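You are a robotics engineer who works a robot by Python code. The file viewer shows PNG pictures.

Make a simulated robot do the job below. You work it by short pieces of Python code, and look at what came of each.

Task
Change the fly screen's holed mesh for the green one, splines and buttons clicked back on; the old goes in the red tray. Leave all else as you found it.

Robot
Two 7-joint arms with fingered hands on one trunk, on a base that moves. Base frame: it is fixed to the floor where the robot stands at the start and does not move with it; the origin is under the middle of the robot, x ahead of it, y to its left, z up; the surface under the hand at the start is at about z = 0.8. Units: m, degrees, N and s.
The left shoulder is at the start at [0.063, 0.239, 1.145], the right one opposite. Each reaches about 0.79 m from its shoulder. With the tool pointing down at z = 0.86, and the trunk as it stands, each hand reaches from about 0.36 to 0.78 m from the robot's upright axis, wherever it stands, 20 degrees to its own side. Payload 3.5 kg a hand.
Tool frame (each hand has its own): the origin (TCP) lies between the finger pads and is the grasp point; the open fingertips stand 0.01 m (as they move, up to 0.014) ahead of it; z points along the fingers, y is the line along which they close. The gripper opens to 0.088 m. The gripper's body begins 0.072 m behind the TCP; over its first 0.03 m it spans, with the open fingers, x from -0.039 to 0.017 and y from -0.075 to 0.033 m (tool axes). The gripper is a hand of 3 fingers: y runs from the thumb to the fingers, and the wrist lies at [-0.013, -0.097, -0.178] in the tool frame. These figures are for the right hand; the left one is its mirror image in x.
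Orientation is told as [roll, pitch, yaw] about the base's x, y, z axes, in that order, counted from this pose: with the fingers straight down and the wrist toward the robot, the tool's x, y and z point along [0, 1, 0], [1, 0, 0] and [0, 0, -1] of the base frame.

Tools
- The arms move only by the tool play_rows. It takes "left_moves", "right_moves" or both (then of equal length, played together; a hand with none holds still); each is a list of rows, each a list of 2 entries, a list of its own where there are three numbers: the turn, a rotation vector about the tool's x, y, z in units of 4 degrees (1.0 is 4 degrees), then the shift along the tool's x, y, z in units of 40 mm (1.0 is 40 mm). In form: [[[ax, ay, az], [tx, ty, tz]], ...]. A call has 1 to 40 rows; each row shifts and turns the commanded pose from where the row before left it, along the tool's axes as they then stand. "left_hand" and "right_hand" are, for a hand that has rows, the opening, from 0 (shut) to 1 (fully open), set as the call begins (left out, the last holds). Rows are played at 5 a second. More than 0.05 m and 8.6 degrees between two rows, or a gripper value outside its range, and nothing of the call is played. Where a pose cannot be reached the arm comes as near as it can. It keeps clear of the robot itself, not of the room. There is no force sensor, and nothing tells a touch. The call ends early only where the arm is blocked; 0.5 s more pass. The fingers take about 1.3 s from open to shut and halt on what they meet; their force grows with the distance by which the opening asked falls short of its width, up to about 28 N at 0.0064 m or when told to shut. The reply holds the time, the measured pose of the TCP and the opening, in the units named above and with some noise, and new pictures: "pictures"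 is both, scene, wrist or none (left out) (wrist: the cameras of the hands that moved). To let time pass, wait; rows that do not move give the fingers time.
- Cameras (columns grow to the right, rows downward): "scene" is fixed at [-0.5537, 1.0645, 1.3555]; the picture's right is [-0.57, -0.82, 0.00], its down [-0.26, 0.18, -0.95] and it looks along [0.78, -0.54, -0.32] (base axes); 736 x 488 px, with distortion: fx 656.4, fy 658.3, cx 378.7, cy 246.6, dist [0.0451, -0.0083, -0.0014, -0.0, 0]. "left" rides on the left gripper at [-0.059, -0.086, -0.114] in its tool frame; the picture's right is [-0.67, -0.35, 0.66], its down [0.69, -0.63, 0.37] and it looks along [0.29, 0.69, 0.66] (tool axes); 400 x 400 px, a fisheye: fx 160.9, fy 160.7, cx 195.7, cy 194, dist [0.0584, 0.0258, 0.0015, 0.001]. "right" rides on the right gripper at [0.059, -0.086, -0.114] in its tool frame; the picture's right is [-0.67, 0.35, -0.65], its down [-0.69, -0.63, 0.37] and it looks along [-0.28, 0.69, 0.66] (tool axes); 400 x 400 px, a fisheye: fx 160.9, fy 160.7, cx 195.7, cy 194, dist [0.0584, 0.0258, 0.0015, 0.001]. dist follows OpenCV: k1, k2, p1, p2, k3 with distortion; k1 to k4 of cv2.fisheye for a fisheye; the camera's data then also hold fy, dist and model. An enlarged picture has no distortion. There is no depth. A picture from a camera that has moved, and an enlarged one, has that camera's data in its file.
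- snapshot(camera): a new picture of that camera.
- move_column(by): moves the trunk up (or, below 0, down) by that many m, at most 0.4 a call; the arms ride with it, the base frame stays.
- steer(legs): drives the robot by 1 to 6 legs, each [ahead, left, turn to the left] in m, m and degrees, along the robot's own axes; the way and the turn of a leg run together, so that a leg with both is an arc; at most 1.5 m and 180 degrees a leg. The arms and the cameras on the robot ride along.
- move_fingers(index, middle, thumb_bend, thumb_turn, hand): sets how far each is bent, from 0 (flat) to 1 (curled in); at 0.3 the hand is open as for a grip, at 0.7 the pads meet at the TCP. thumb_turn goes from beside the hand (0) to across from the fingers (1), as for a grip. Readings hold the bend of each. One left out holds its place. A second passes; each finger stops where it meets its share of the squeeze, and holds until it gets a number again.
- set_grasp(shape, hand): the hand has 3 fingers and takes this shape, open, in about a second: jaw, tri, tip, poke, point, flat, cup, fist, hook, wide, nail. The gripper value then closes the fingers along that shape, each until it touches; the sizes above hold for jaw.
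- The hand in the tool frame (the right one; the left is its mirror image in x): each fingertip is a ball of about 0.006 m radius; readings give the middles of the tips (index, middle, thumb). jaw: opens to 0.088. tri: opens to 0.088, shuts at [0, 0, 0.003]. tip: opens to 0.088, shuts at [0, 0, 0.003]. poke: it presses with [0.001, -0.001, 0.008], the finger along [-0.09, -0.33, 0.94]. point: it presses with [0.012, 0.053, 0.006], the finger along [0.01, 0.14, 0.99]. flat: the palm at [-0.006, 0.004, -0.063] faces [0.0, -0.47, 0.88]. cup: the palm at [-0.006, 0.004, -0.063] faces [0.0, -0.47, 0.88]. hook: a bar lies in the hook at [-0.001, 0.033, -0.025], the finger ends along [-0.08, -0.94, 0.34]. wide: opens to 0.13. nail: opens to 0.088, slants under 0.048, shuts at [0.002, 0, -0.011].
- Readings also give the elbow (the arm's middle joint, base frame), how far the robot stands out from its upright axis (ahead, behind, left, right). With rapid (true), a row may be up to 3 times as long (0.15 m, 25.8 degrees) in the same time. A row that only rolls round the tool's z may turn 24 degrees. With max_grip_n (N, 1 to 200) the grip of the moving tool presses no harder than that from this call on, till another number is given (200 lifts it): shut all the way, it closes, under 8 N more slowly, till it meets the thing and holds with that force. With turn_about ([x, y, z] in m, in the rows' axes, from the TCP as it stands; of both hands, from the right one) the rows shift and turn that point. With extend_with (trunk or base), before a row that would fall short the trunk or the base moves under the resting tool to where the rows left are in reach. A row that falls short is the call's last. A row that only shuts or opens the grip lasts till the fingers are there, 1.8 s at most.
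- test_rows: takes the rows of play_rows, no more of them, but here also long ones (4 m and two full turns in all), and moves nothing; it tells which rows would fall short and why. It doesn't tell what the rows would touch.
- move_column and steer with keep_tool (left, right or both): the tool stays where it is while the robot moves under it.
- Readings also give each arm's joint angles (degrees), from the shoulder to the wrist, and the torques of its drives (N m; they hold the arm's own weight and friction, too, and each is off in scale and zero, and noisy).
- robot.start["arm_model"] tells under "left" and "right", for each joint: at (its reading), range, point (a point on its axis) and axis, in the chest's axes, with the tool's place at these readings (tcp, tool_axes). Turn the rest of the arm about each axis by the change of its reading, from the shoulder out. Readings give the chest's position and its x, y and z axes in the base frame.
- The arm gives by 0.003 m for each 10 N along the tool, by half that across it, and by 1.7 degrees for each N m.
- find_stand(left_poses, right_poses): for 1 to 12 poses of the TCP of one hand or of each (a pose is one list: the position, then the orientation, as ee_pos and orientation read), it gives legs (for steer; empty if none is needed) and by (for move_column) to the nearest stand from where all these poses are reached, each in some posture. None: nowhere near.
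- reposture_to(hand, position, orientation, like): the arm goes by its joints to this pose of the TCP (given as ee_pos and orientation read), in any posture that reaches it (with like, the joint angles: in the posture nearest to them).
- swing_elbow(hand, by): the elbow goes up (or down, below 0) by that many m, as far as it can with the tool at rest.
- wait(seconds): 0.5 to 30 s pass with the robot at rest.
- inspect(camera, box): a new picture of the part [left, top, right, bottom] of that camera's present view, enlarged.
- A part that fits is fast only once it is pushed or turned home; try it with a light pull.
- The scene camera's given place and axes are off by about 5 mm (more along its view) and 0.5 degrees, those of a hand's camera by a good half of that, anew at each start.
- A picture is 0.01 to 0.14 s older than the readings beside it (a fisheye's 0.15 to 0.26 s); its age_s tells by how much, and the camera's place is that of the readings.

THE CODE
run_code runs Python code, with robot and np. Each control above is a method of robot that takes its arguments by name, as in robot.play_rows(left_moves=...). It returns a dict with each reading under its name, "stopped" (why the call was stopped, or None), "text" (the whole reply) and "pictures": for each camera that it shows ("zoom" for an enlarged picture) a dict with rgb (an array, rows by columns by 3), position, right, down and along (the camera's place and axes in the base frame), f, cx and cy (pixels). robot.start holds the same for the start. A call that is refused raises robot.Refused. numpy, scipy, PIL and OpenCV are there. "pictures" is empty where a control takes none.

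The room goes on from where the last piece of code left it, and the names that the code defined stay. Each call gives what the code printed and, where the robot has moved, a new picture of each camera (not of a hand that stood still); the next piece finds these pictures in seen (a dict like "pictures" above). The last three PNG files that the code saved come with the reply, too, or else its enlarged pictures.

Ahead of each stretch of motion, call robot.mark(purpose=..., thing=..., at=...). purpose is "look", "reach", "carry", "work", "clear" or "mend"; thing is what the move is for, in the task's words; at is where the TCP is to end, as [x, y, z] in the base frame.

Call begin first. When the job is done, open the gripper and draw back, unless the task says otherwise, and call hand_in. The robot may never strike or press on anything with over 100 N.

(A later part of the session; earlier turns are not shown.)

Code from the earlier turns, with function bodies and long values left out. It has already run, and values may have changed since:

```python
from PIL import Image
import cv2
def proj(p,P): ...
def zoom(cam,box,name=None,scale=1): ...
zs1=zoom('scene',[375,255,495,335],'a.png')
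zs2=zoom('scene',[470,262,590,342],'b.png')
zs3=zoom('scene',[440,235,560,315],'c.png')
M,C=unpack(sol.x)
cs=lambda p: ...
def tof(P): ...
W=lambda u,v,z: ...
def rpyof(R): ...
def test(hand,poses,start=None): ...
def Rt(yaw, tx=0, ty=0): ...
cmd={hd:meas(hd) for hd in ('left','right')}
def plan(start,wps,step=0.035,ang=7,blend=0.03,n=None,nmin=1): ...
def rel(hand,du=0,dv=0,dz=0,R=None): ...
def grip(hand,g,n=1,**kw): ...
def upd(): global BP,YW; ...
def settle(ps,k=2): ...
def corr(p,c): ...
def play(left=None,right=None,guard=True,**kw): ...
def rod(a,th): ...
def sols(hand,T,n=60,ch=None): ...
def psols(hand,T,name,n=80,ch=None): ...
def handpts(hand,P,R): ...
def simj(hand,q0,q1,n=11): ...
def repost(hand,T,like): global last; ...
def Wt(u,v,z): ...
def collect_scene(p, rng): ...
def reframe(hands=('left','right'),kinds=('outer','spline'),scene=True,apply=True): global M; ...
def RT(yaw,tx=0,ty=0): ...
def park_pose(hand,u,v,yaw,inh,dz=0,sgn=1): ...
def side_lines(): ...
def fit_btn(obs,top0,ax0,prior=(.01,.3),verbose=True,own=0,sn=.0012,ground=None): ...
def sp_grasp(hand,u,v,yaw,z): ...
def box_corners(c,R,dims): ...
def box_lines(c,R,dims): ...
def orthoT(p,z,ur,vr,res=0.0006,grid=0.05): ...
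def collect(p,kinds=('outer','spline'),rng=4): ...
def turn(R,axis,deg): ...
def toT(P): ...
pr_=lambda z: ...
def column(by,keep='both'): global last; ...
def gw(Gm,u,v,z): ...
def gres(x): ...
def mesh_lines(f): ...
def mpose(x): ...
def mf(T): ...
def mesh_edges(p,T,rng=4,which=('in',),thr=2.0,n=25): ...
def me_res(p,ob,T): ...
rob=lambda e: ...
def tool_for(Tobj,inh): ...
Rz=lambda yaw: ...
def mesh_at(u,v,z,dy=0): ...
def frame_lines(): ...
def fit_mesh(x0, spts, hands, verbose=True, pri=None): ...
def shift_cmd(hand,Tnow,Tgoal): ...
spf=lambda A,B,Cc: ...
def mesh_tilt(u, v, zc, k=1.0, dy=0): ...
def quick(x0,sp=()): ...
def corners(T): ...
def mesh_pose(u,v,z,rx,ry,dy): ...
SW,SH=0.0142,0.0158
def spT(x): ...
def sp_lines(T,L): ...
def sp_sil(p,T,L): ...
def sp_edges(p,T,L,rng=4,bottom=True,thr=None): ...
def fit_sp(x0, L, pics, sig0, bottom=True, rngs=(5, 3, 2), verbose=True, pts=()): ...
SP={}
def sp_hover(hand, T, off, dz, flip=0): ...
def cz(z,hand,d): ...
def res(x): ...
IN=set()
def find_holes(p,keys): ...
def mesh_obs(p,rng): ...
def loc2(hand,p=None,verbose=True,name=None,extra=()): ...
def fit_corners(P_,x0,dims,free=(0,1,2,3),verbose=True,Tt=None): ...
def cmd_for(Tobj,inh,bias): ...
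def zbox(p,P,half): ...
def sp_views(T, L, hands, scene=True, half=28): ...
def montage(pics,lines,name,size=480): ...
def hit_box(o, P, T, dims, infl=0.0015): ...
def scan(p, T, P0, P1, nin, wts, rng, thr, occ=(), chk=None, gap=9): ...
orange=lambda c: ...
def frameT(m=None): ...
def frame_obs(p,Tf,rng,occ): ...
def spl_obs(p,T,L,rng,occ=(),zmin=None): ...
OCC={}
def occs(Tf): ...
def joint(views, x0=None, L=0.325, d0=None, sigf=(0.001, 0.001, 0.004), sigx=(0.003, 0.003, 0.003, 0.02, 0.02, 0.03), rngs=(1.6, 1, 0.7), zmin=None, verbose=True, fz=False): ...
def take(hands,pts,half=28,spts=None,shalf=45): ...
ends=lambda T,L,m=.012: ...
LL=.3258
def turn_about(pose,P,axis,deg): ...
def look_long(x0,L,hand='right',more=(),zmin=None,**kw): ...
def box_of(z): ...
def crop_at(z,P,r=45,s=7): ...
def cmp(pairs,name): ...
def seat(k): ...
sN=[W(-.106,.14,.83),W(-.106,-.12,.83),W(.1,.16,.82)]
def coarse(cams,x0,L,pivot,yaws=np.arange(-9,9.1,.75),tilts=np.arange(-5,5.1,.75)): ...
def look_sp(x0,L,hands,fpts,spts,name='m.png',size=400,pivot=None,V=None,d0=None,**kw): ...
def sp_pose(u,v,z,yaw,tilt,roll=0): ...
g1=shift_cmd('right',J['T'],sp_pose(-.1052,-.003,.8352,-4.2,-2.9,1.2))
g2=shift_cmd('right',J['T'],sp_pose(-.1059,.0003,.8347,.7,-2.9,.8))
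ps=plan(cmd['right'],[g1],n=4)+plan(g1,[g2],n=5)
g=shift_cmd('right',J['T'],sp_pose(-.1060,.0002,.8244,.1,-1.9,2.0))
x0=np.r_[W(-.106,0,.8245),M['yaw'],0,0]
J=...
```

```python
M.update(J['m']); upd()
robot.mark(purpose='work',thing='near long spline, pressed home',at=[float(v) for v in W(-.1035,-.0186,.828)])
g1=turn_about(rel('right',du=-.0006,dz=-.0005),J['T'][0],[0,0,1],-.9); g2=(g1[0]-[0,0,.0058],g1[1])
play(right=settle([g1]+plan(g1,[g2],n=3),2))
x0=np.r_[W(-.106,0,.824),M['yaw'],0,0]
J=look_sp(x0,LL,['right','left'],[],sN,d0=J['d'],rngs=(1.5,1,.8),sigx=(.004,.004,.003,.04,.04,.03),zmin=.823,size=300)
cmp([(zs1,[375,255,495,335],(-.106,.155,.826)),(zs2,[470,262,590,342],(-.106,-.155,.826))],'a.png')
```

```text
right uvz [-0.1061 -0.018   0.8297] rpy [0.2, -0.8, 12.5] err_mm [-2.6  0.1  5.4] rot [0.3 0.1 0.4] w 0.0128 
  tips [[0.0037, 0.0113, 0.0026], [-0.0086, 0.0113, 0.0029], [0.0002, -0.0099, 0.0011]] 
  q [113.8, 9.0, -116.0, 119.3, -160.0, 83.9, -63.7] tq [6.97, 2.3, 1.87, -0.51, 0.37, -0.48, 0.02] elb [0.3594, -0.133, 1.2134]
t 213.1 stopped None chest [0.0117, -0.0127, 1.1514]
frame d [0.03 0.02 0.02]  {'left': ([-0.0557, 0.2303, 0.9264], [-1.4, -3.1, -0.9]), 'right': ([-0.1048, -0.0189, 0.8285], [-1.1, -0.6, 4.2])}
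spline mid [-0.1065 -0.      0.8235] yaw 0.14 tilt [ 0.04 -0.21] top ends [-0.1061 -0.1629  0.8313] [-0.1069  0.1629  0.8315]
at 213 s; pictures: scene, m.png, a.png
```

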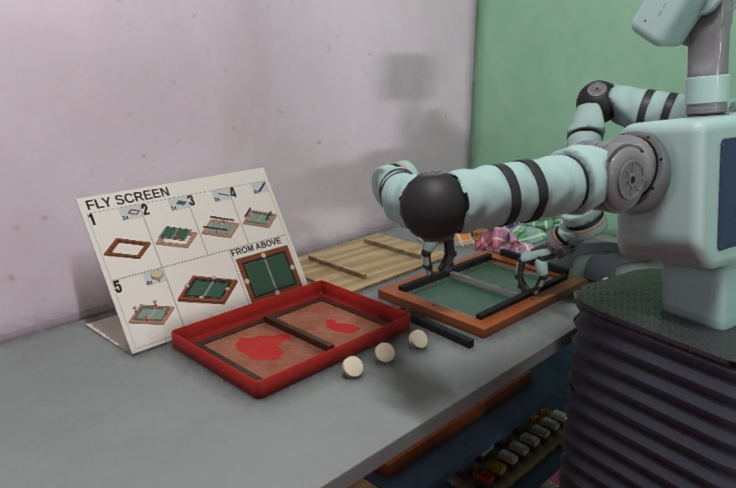

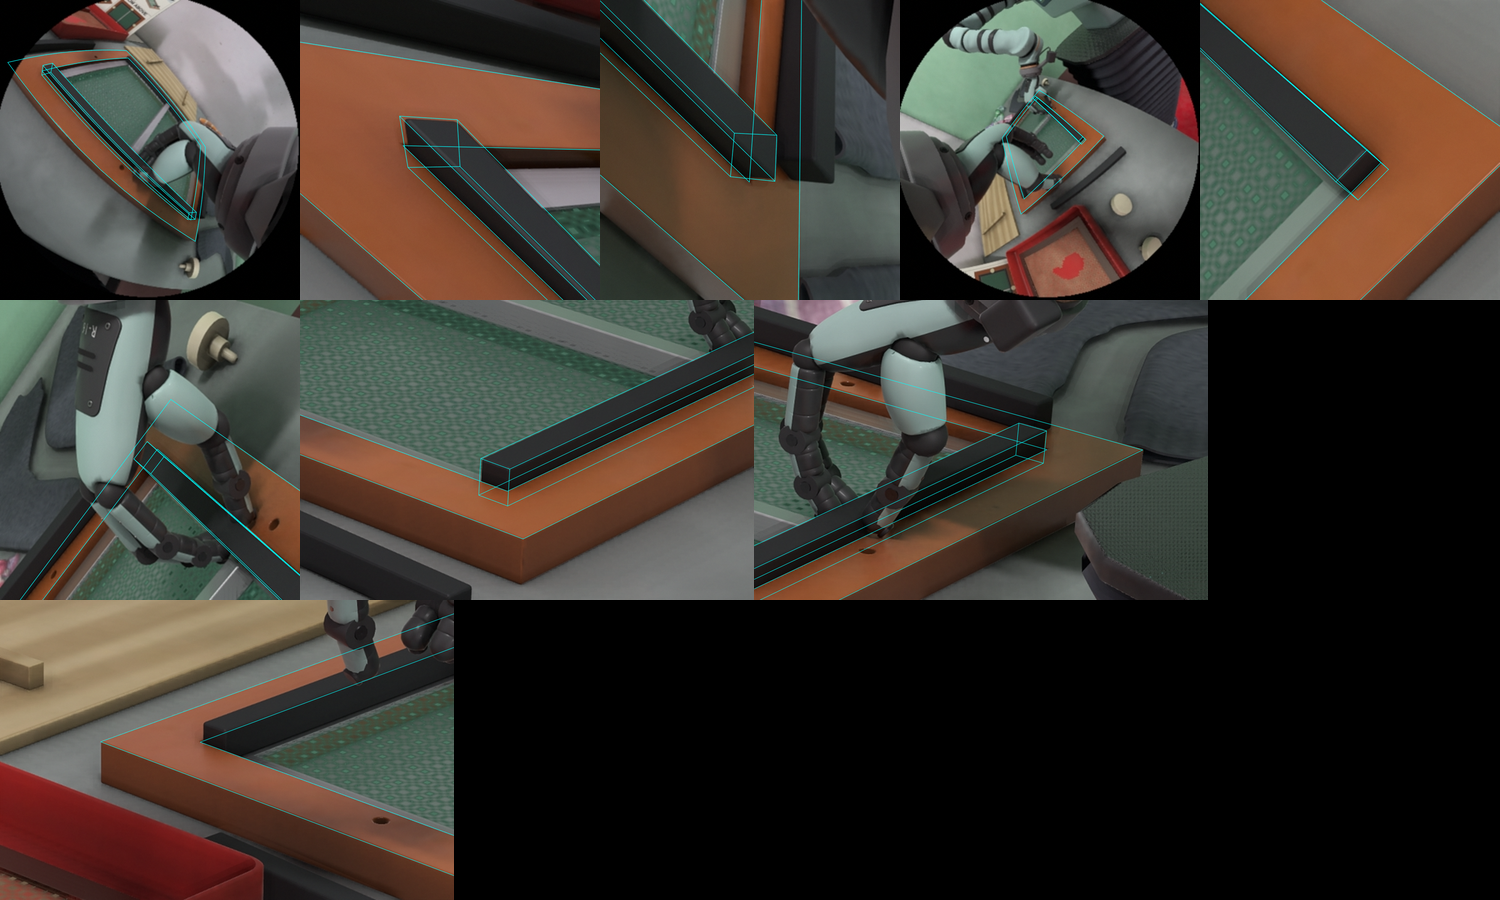

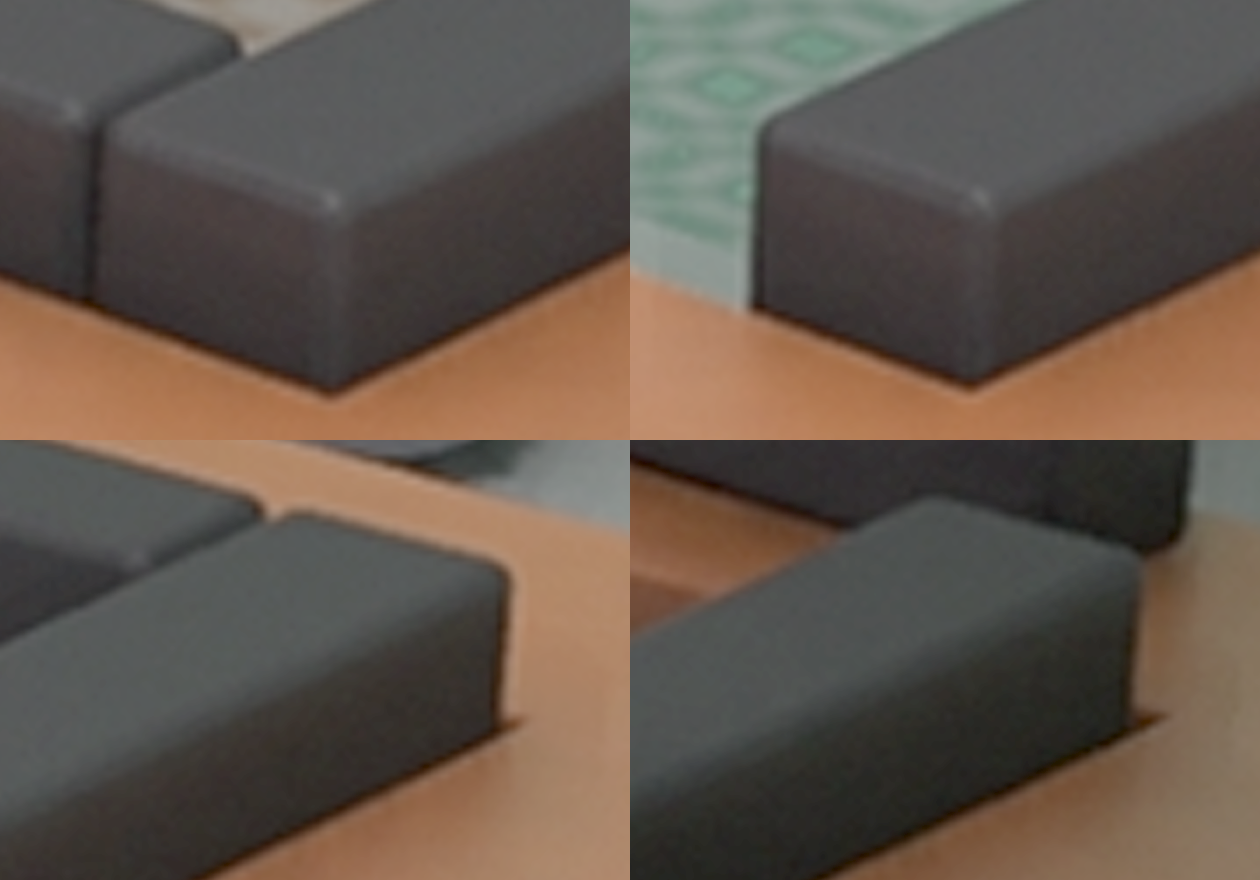

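```python
robot.mark(purpose='work',thing='near long spline, light pull to check',at=[float(v) for v in W(-.1035,-.0186,.832)])
Jp=J; g=rel('right',dz=.0063+.003)
play(right=settle(plan(cmd['right'],[g],n=4),2))
J=look_sp(J['x'],LL,['right','left'],[],sN,d0=J['d'],rngs=(2,1.3,.8),sigx=(.004,.004,.003,.04,.04,.03),zmin=.823,size=300,fz=True)
def rel_frame(J,edge):
    TFz=J['TF']; T=J['T']; print('spline top ends in frame body',[np.round(TFz[1].T@(T[0]+T[1]@[0,s*.1,SH/2]-TFz[0]),4) for s in (-1,1)],'edge lift mm',round(((TFz[0]+TFz[1]@np.r_[edge,M['z1']])[2]-M['z1'])*1000,2))
rel_frame(J,[-M['A'],0])
```

```text
right uvz [-0.1046 -0.019   0.8315] rpy [0.0, -0.9, 12.3] err_mm [-0.9 -0.6 -2.1] rot [ 0.1 -0.   0.2] w 0.0121 
  tips [[0.0037, 0.0113, 0.0026], [-0.0101, 0.01, 0.0024], [0.0004, -0.0111, 0.0018]] 
  q [114.4, 9.0, -115.8, 119.9, -159.9, 84.4, -63.6] tq [12.39, 5.05, 5.4, -1.27, -0.52, 0.36, 0.09] elb [0.3552, -0.1331, 1.2163]
t 214.6 stopped None chest [0.015, -0.013, 1.1502]
frame d [-0.73  0.2   0.06] ('lift', array([ 1.38, -0.03,  0.43])) {'left': ([-0.0537, 0.2303, 0.9267], [-0.3, -2.6, -0.6]), 'right': ([-0.1043, -0.0187, 0.8311], [-1.3, -0.1, -2.5])}
spline mid [-0.1063 -0.0003  0.8255] yaw 0.13 tilt [ 0.02 -0.57] top ends [-0.106  -0.1632  0.8334] [-0.1067  0.1626  0.8335]
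spline top ends in frame body [array([-0.1062, -0.1003,  0.8312]), array([-0.1066,  0.0997,  0.8313])] edge lift mm 2.47
at 215 s; pictures: scene, m.png
```

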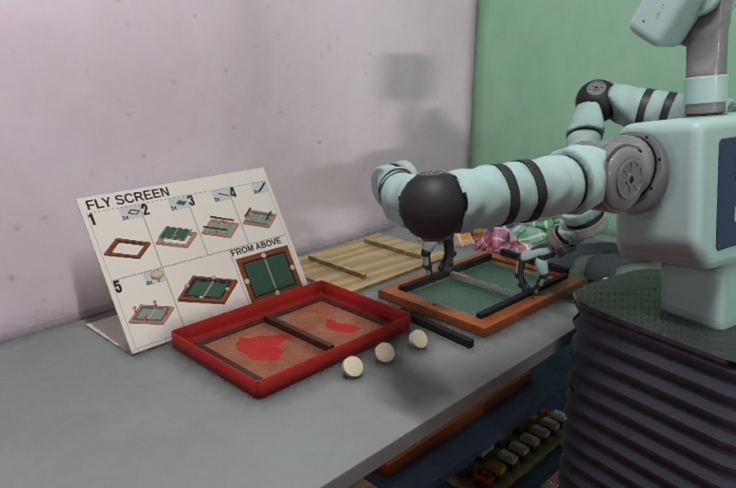

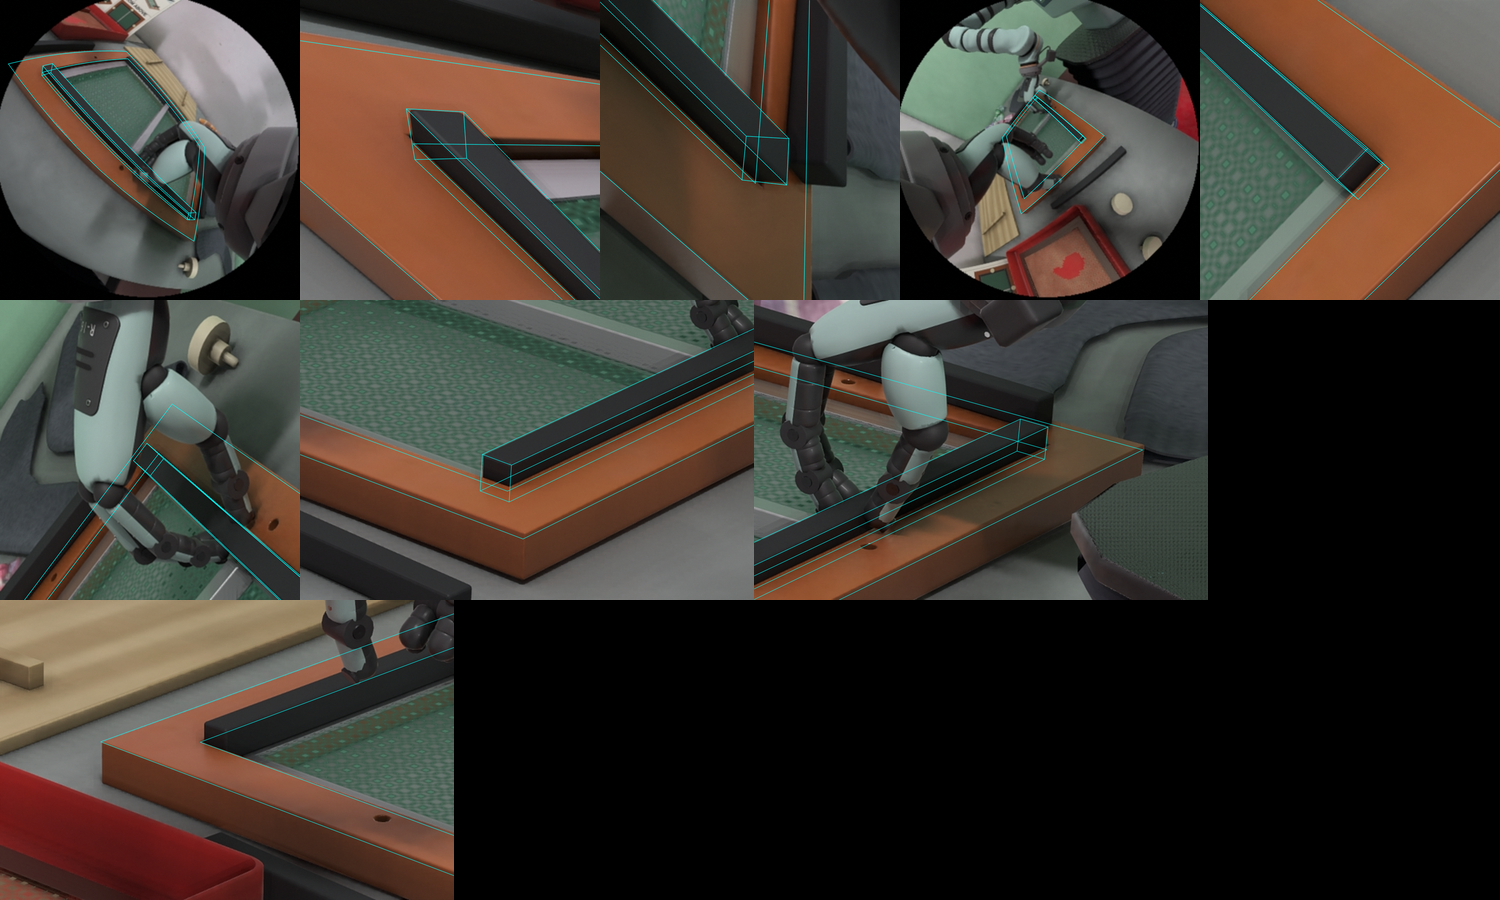

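```python
IN.add('N'); LS=.196
TR=SP['R'][1]
hR=sp_hover('right',TR,0,.026); hR=(hR[0]+W(.0015,0,0)-W(0,0,0),hR[1]); print(tof(hR[0]),rpyof(hR[1]))
dn=rel('right',dz=-.0035)
wps=[(dn[0]+[0,0,.045],dn[1]),(W(-.05,-.14,.895),Rt(22)),(hR[0]+[0,0,.03],Rt(70)),(hR[0]+[0,0,.012],hR[1]),hR]
pR=plan(dn,wps,step=.03,ang=8,blend=.025)
print(len(pR),test('right',[dn]+pR,cmd['right']))
```

```text
[-0.0027 -0.1898  0.8633] [ 0.      0.     94.7344]
16 every row is in reach
right fingertips at the last pose, as now bent (base frame): [[0.455, -0.095, 0.861], [0.469, -0.095, 0.86], [0.461, -0.117, 0.861]]
at 215 s; pictures: scene
```

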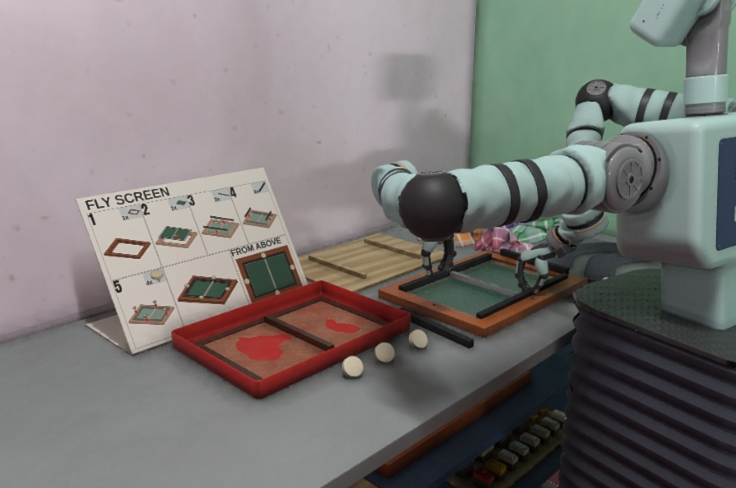

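```python
robot.mark(purpose='clear',thing='near long spline',at=[float(v) for v in dn[0]+[0,0,.045]])
play(right=[dn,dn],quiet=True)
robot.mark(purpose='reach',thing='right short spline',at=[float(v) for v in hR[0]-[0,0,.026]])
play(right=[dn]*2+settle(pR),rg=.28)
OCC.pop('R')
sR_=[W(-.10,-.16,.83),W(.09,-.16,.83),W(-.11,.16,.82),W(.1,.16,.82)]
J=look_sp(SP['R'][0],LS,['right','left'],[],sR_,d0={'left':J['d']['left']},rngs=(2,1.3,.8),sigx=(.004,.004,.001,.04,1e-4,1e-4),sigf=(.002,.002,.01),size=400)
```

```text
right uvz [-0.003  -0.1873  0.8632] rpy [0.3, 0.0, 95.0] err_mm [-0.8  2.4 -0.1] rot [-0.   0.3  0.3] w 0.0233 
  tips [[0.005, 0.0187, 0.0045], [-0.0088, 0.0178, 0.0025], [0.0003, -0.0191, 0.0034]] 
  q [121.2, 38.0, -146.0, 98.1, -140.6, -32.8, -115.1] tq [14.19, 3.12, 3.1, -2.69, 0.32, -0.02, 0.08] elb [0.3482, -0.279, 1.2832]
t 220.4 stopped None chest [0.0155, -0.0136, 1.1498]
frame d [-0.61  0.52 -0.07]  {'left': ([-0.0538, 0.2293, 0.9262], [0.4, -3.2, -1.0]), 'right': ([-0.004, -0.1858, 0.8617], [-2.8, 4.3, -1.6])}
spline mid [-0.0038 -0.1887  0.8308] yaw 85.19 tilt [-0. -0.] top ends [ 0.0938 -0.1969  0.8387] [-0.1015 -0.1805  0.8387]
at 220 s; pictures: scene, right, m.png
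```

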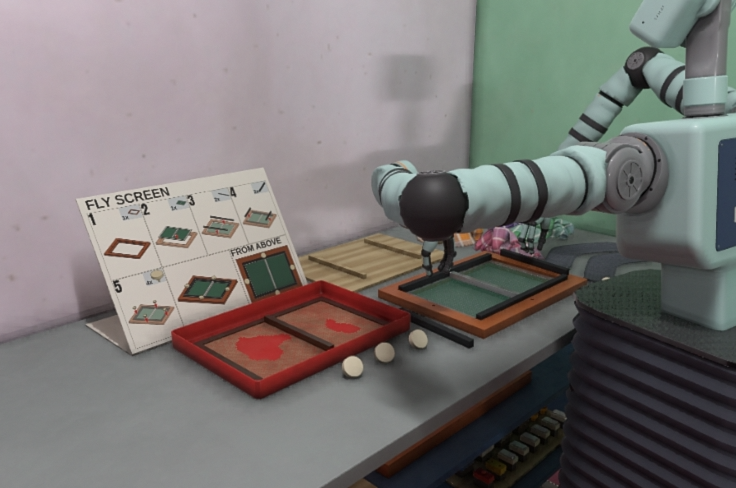

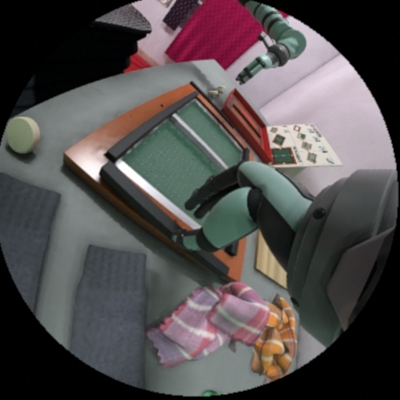

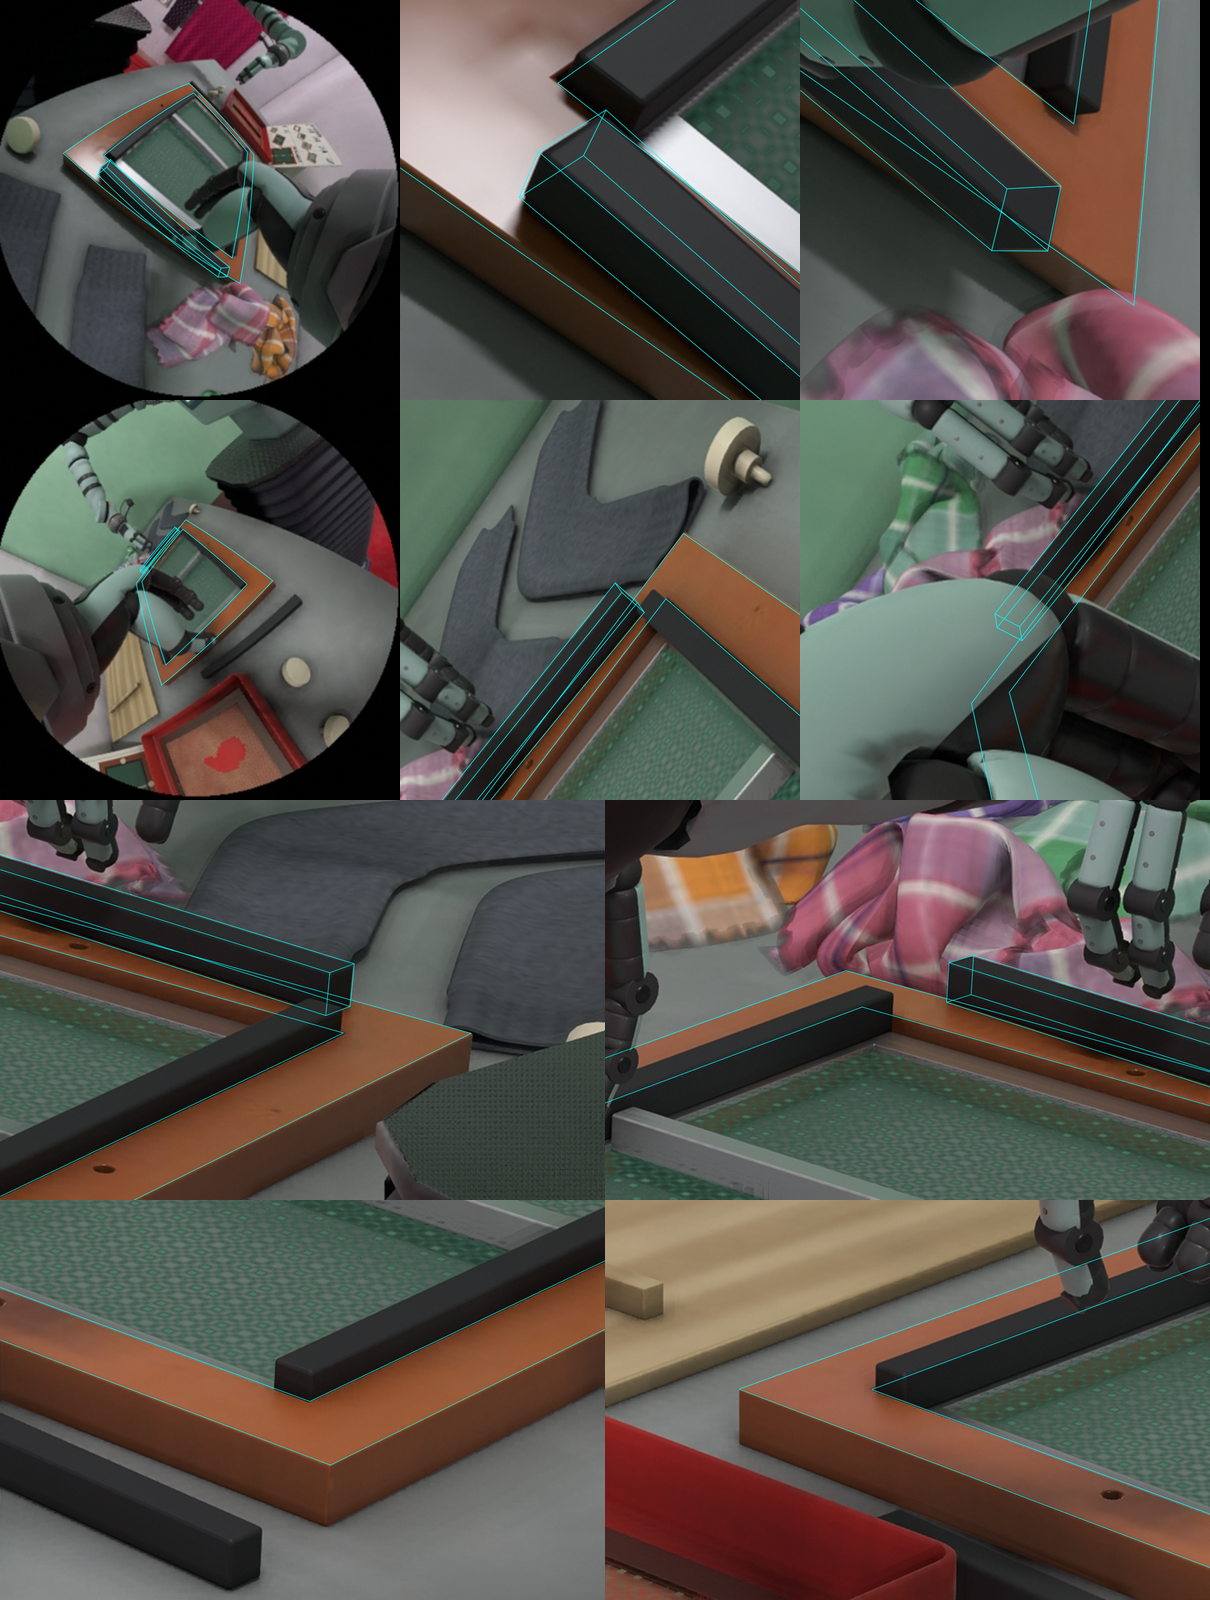

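```python
M.update(J['m']); upd(); T=J['T']; Tr=J['tool']['right']
def top_in_tool(T,Tt): return Tt[1].T@(T[0]+T[1]@[0,0,SH/2]-Tt[0])
e=top_in_tool(T,Tr); print(e)
g=(cmd['right'][0]+Tr[1]@(e-np.array([-.001,-.002,-.0016])),cmd['right'][1])
play(right=settle(plan(cmd['right'],[(g[0]+[0,0,.014],g[1]),g],n=5,blend=.004),2))
J=look_sp(J['x'],LS,['right'],[],sR_[:3],d0=J['d'],rngs=(1.5,1,.8),sigx=(.0005,.0005,.0005,.003,1e-4,1e-4),size=300)
T=J['T']; Tr=J['tool']['right']; print(top_in_tool(T,Tr)); zoom('right',[150,180,230,260],'zc.png',1);
```

```text
[-0.0006 -0.0029  0.023 ]
right uvz [-0.0041 -0.1891  0.8377] rpy [0.3, 0.0, 94.9] err_mm [-1.8  1.9 -1. ] rot [-0.   0.3  0.2] w 0.0233 
  tips [[0.005, 0.0187, 0.0045], [-0.0088, 0.0178, 0.0025], [0.0003, -0.0191, 0.0034]] 
  q [117.1, 37.4, -144.9, 96.4, -140.9, -31.0, -117.7] tq [14.96, 2.97, 3.03, -2.06, 0.24, -0.12, 0.16] elb [0.3572, -0.2846, 1.2621]
t 222.5 stopped None chest [0.0157, -0.0137, 1.1498]
frame d [-0.05  0.04  0.03]  {'right': ([-0.0042, -0.1877, 0.8373], [-2.1, 3.3, -1.4])}
spline mid [-0.0037 -0.1892  0.8307] yaw 85.23 tilt [-0. -0.] top ends [ 0.094  -0.1973  0.8386] [-0.1014 -0.181   0.8386]
[-0.0006 -0.0014 -0.0013]
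at 223 s; pictures: scene, right, m.png, zc.png
```

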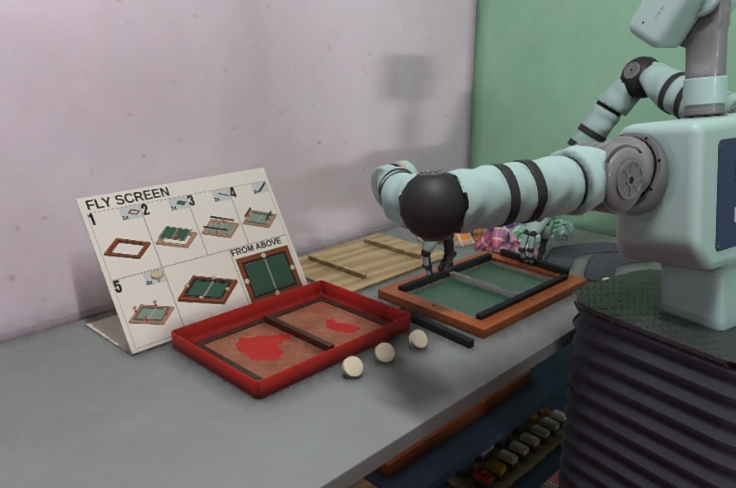

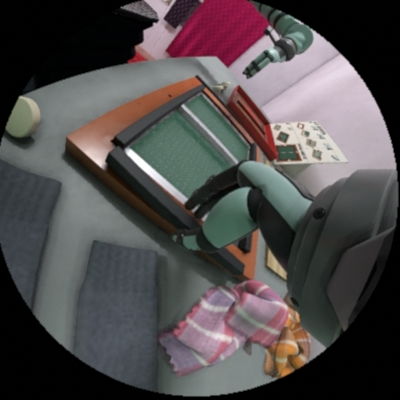

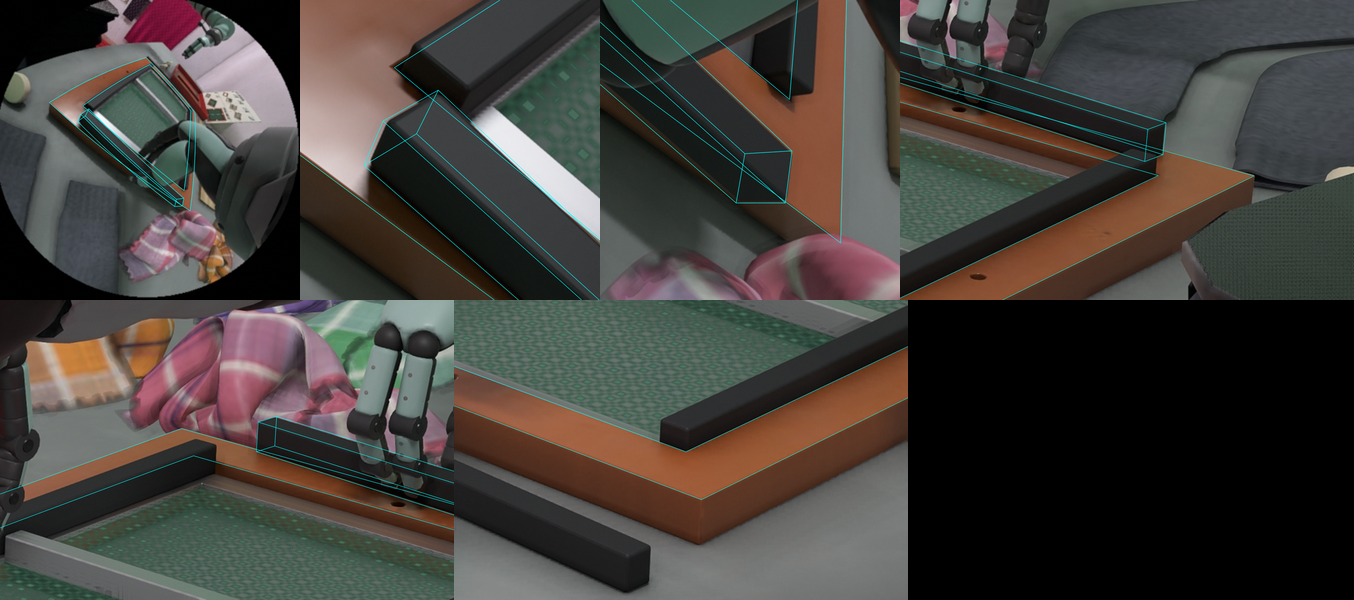

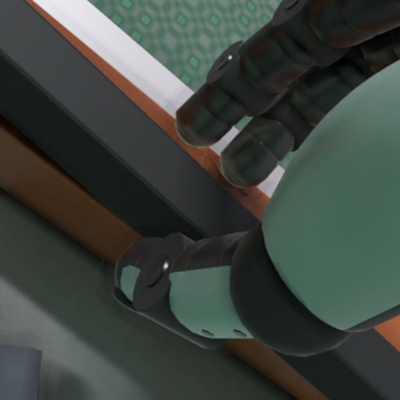

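```python
robot.mark(purpose='carry',thing='right short spline',at=[float(v) for v in W(0,-.159,.830)])
g=rel('right',dz=-.0003); play(right=[g],rg=.09,quiet=True); grip('right',0.09,1)
inh=(Tr[1].T@(T[0]-Tr[0]),Tr[1].T@T[1]); bias=Tr[0]-g[0]
gh=cmd_for(sp_pose(.003,-.150,.8465,90,-3),inh,bias); print(tof(gh[0]),rpyof(gh[1]))
ps=plan(cmd['right'],[rel('right',dv=.002,dz=.02),gh],step=.012,ang=3,blend=.008)
play(right=settle(ps,3))
x0=np.r_[W(.003,-.153,.8465),M['yaw']+np.pi/2,np.radians(-3),0]
J=look_sp(x0,LS,['right','left'],[],sR_,d0=J['d'],pivot=W(.003,-.153,.8465),rngs=(2.5,1.5,1,.8),sigx=(.004,.004,.003,.04,.04,.03),size=400)
```

```text
right uvz [-0.004  -0.189   0.8377] rpy [0.3, 0.0, 94.9] err_mm [-1.7  2.  -0.7] rot [-0.   0.3  0.2] w 0.01 
  tips [[0.0052, 0.0096, 0.0039], [-0.0094, 0.0105, 0.0028], [0.0003, -0.0131, 0.0023]] 
  q [117.1, 37.4, -144.9, 96.3, -140.9, -31.1, -117.7] tq [13.92, 2.48, 3.01, -2.17, 0.25, -0.12, 0.15] elb [0.3572, -0.2846, 1.2621]
t 224.5 stopped None chest [0.0157, -0.0136, 1.1498]
[ 0.0036 -0.1522  0.8542] [-2.4274  0.0502 99.678 ]
right uvz [ 0.0016 -0.1532  0.8551] rpy [-2.2, -0.1, 99.8] err_mm [-1.8 -1.2  0.9] rot [0.1 0.2 0.1] w 0.0081 
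  tips [[0.0052, 0.0096, 0.0039], [-0.0097, 0.0096, 0.0033], [0.0005, -0.0126, 0.0031]] 
  q [119.6, 33.4, -142.4, 96.1, -141.6, -30.1, -117.4] tq [14.71, 4.04, 3.32, -2.83, 0.23, -0.12, 0.09] elb [0.3562, -0.2575, 1.2699]
t 227.0 stopped None chest [0.0158, -0.0135, 1.1498]
coarse 4.2 (np.float64(0.0), np.float64(0.25))
frame d [-0.01  0.09  0.02]  {'left': ([-0.0538, 0.2293, 0.9265], [0.3, -3.1, -0.7]), 'right': ([0.0013, -0.1478, 0.8531], [-2.9, 4.1, -1.1])}
spline mid [ 0.0034 -0.1519  0.8465] yaw 90.66 tilt [-2.08 -1.22] top ends [ 0.101  -0.151   0.8579] [-0.0948 -0.1532  0.8508]
at 227 s; pictures: scene, right, m.png
```

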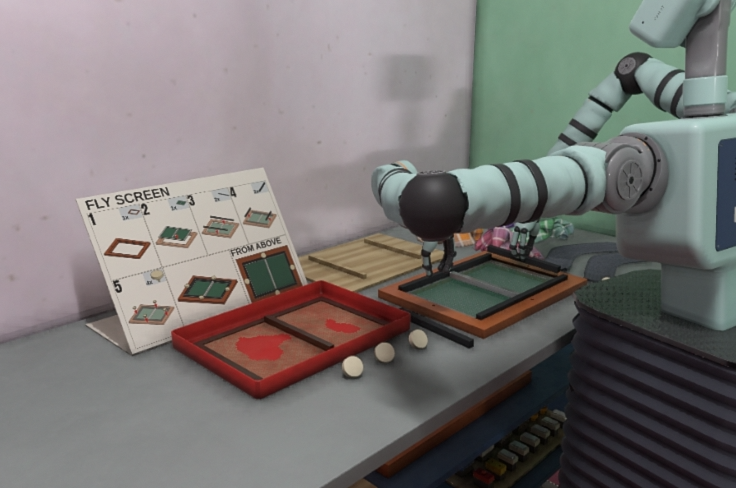

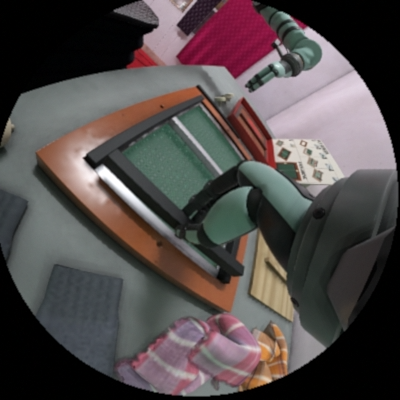

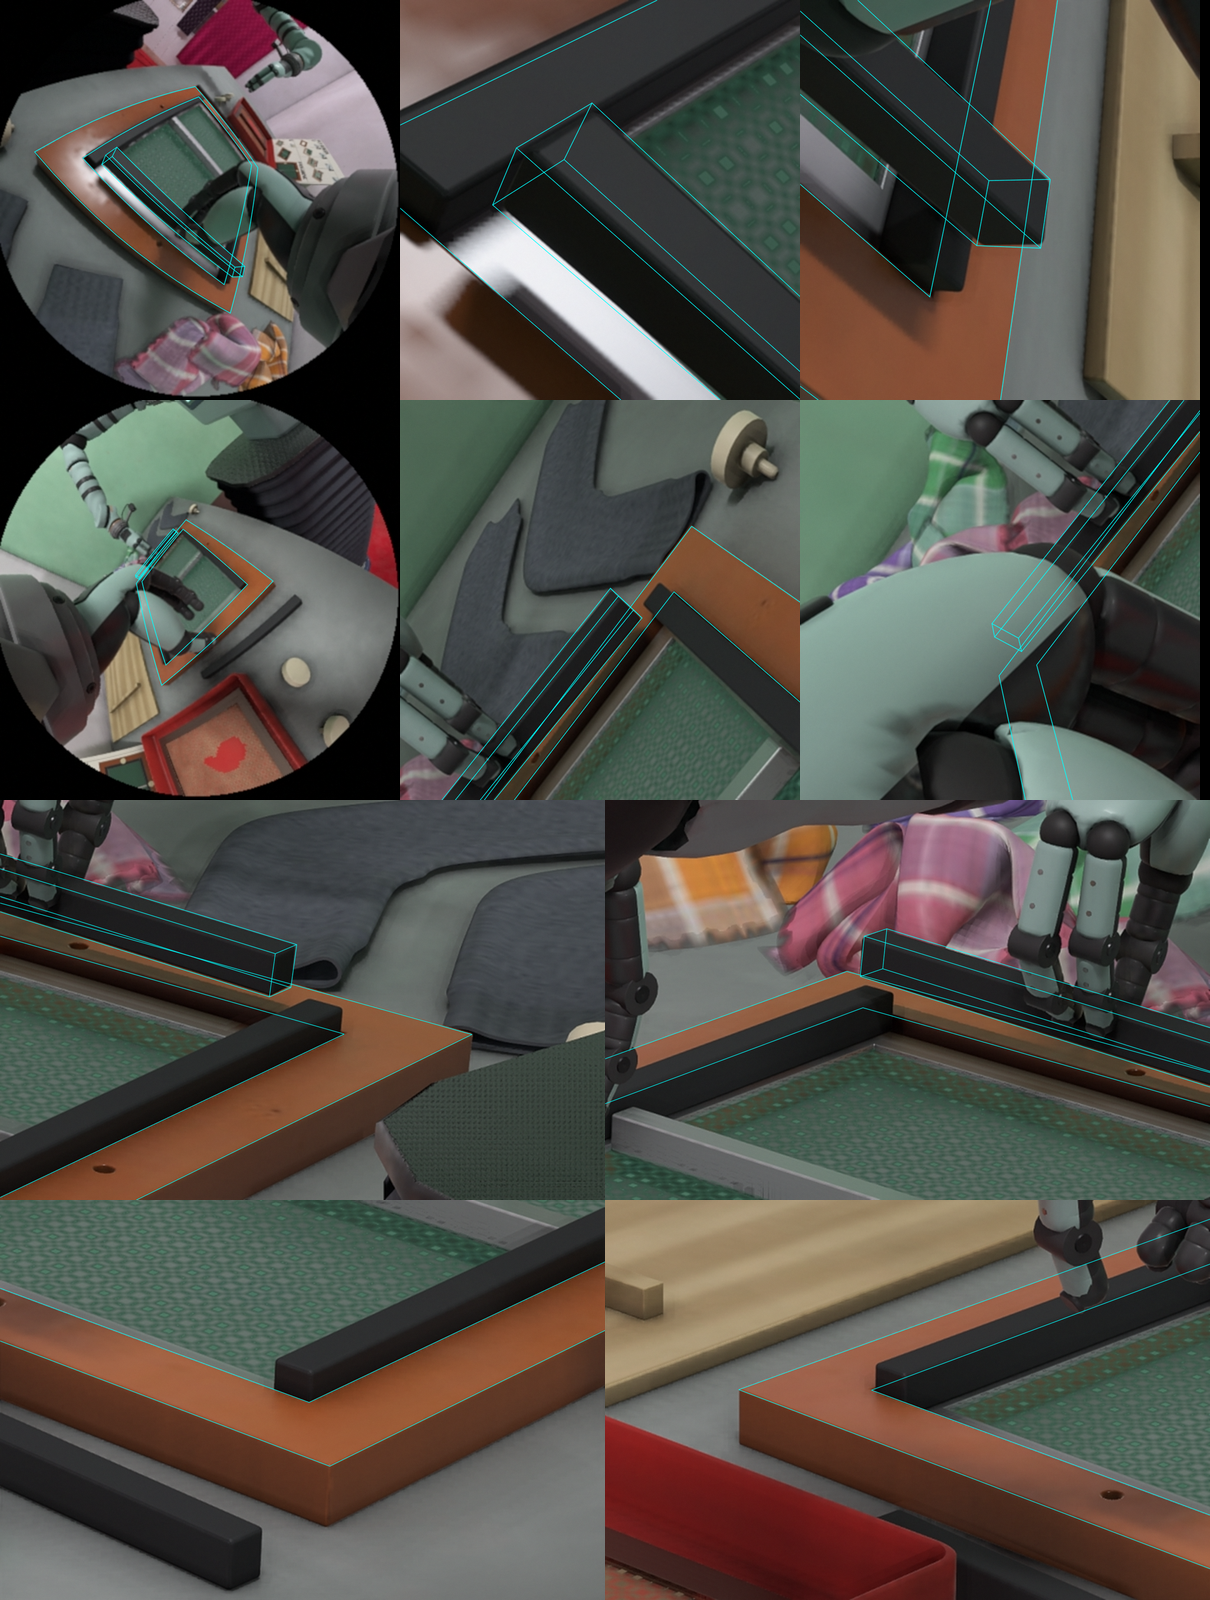

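```python
M.update(J['m']); upd()
S_=lambda *a:shift_cmd('right',J['T'],sp_pose(*a))
w=[S_(.0028,-.1525,.8378,90.2,-2.5,-1),S_(-.0004,-.1528,.8374,90,-2.5,-1),S_(-.0003,-.1532,.8275,90,-.5,-.5),S_(0,-.1558,.8255,90,0,0)]
ps=plan(cmd['right'],[w[0]],n=3)+plan(w[0],[w[1]],n=2)+plan(w[1],[w[2]],n=4)+plan(w[2],[w[3]],n=2)
play(right=settle(ps,2))
x0=np.r_[W(0,-.1558,.8255),M['yaw']+np.pi/2,0,0]
OC=lambda:occs(frameT())
J=look_sp(x0,LS,['right','left'],[],sR_,d0=J['d'],rngs=(2,1.5,1,.8),sigx=(.002,.002,.002,.02,.02,.02),zmin=.823,size=400)
```

```text
right uvz [-0.0003 -0.1549  0.8314] rpy [-0.1, 1.3, 99.3] err_mm [-0.9  1.  -1.8] rot [-0.1  0.3  0.3] w 0.0089 
  tips [[0.0052, 0.0096, 0.0039], [-0.0085, 0.0105, 0.0036], [0.0005, -0.0126, 0.0031]] 
  q [117.4, 31.1, -143.5, 93.6, -141.5, -31.0, -115.8] tq [15.14, 3.36, 3.09, -2.74, 0.26, 0.02, 0.14] elb [0.3586, -0.2498, 1.2543]
t 230.1 stopped None chest [0.0157, -0.0134, 1.1498]
frame d [-0.01 -0.01 -0.01]  {'left': ([-0.0541, 0.2293, 0.9263], [0.1, -3.1, -0.9]), 'right': ([-0.0019, -0.1544, 0.8323], [-2.5, 1.2, -0.9])}
spline mid [-0.0021 -0.1579  0.8248] yaw 90.17 tilt [ 0.52 -0.07] top ends [ 0.096  -0.1576  0.8318] [-0.1    -0.1582  0.8336]
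at 230 s; pictures: scene, right, m.png
```

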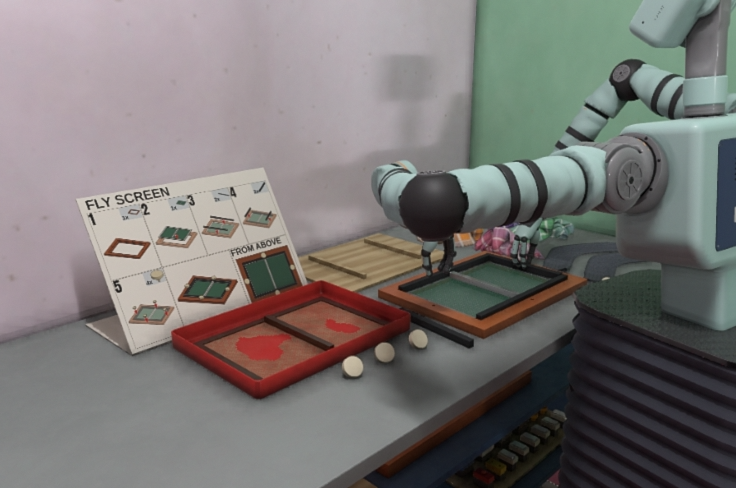

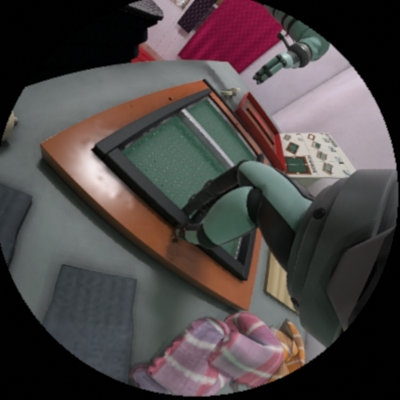

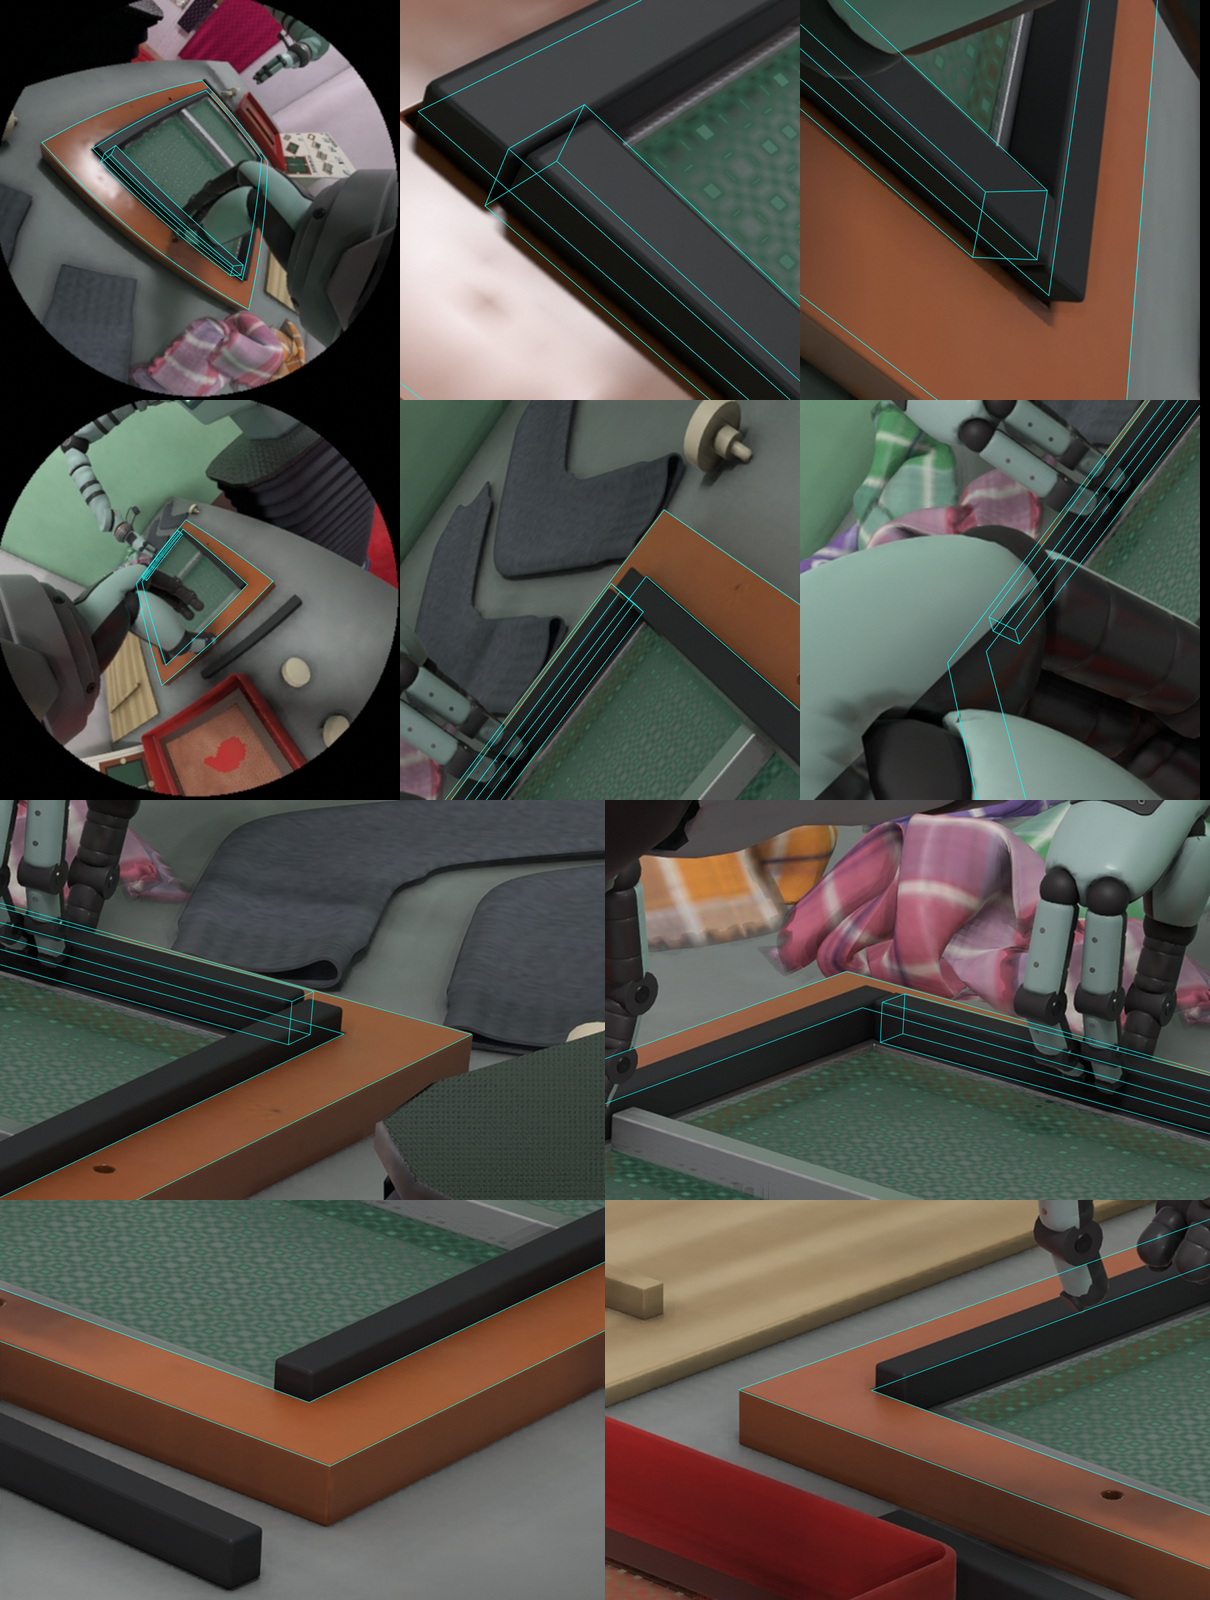

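```python
cR_=lambda name:cmp([(zs2,[470,262,590,342],(-.097,-.155,.826)),(zs3,[440,235,560,315],(.097,-.155,.826))],name)
cR_('a.png')
def gam(z,g=.55): return (255*(z['rgb']/255.)**g).astype(np.uint8)
cR=J['cams'][0][0]
za=zoom('right',zbox(cR,W(-.095,-.157,.828),20)); zb=zoom('right',zbox(cR,W(.097,-.157,.828),16))
Image.fromarray(np.hstack([gam(za),gam(zb)])).resize((1400,700),Image.LANCZOS).save('b.png')
```

```text
at 230 s; pictures: a.png, b.png
```

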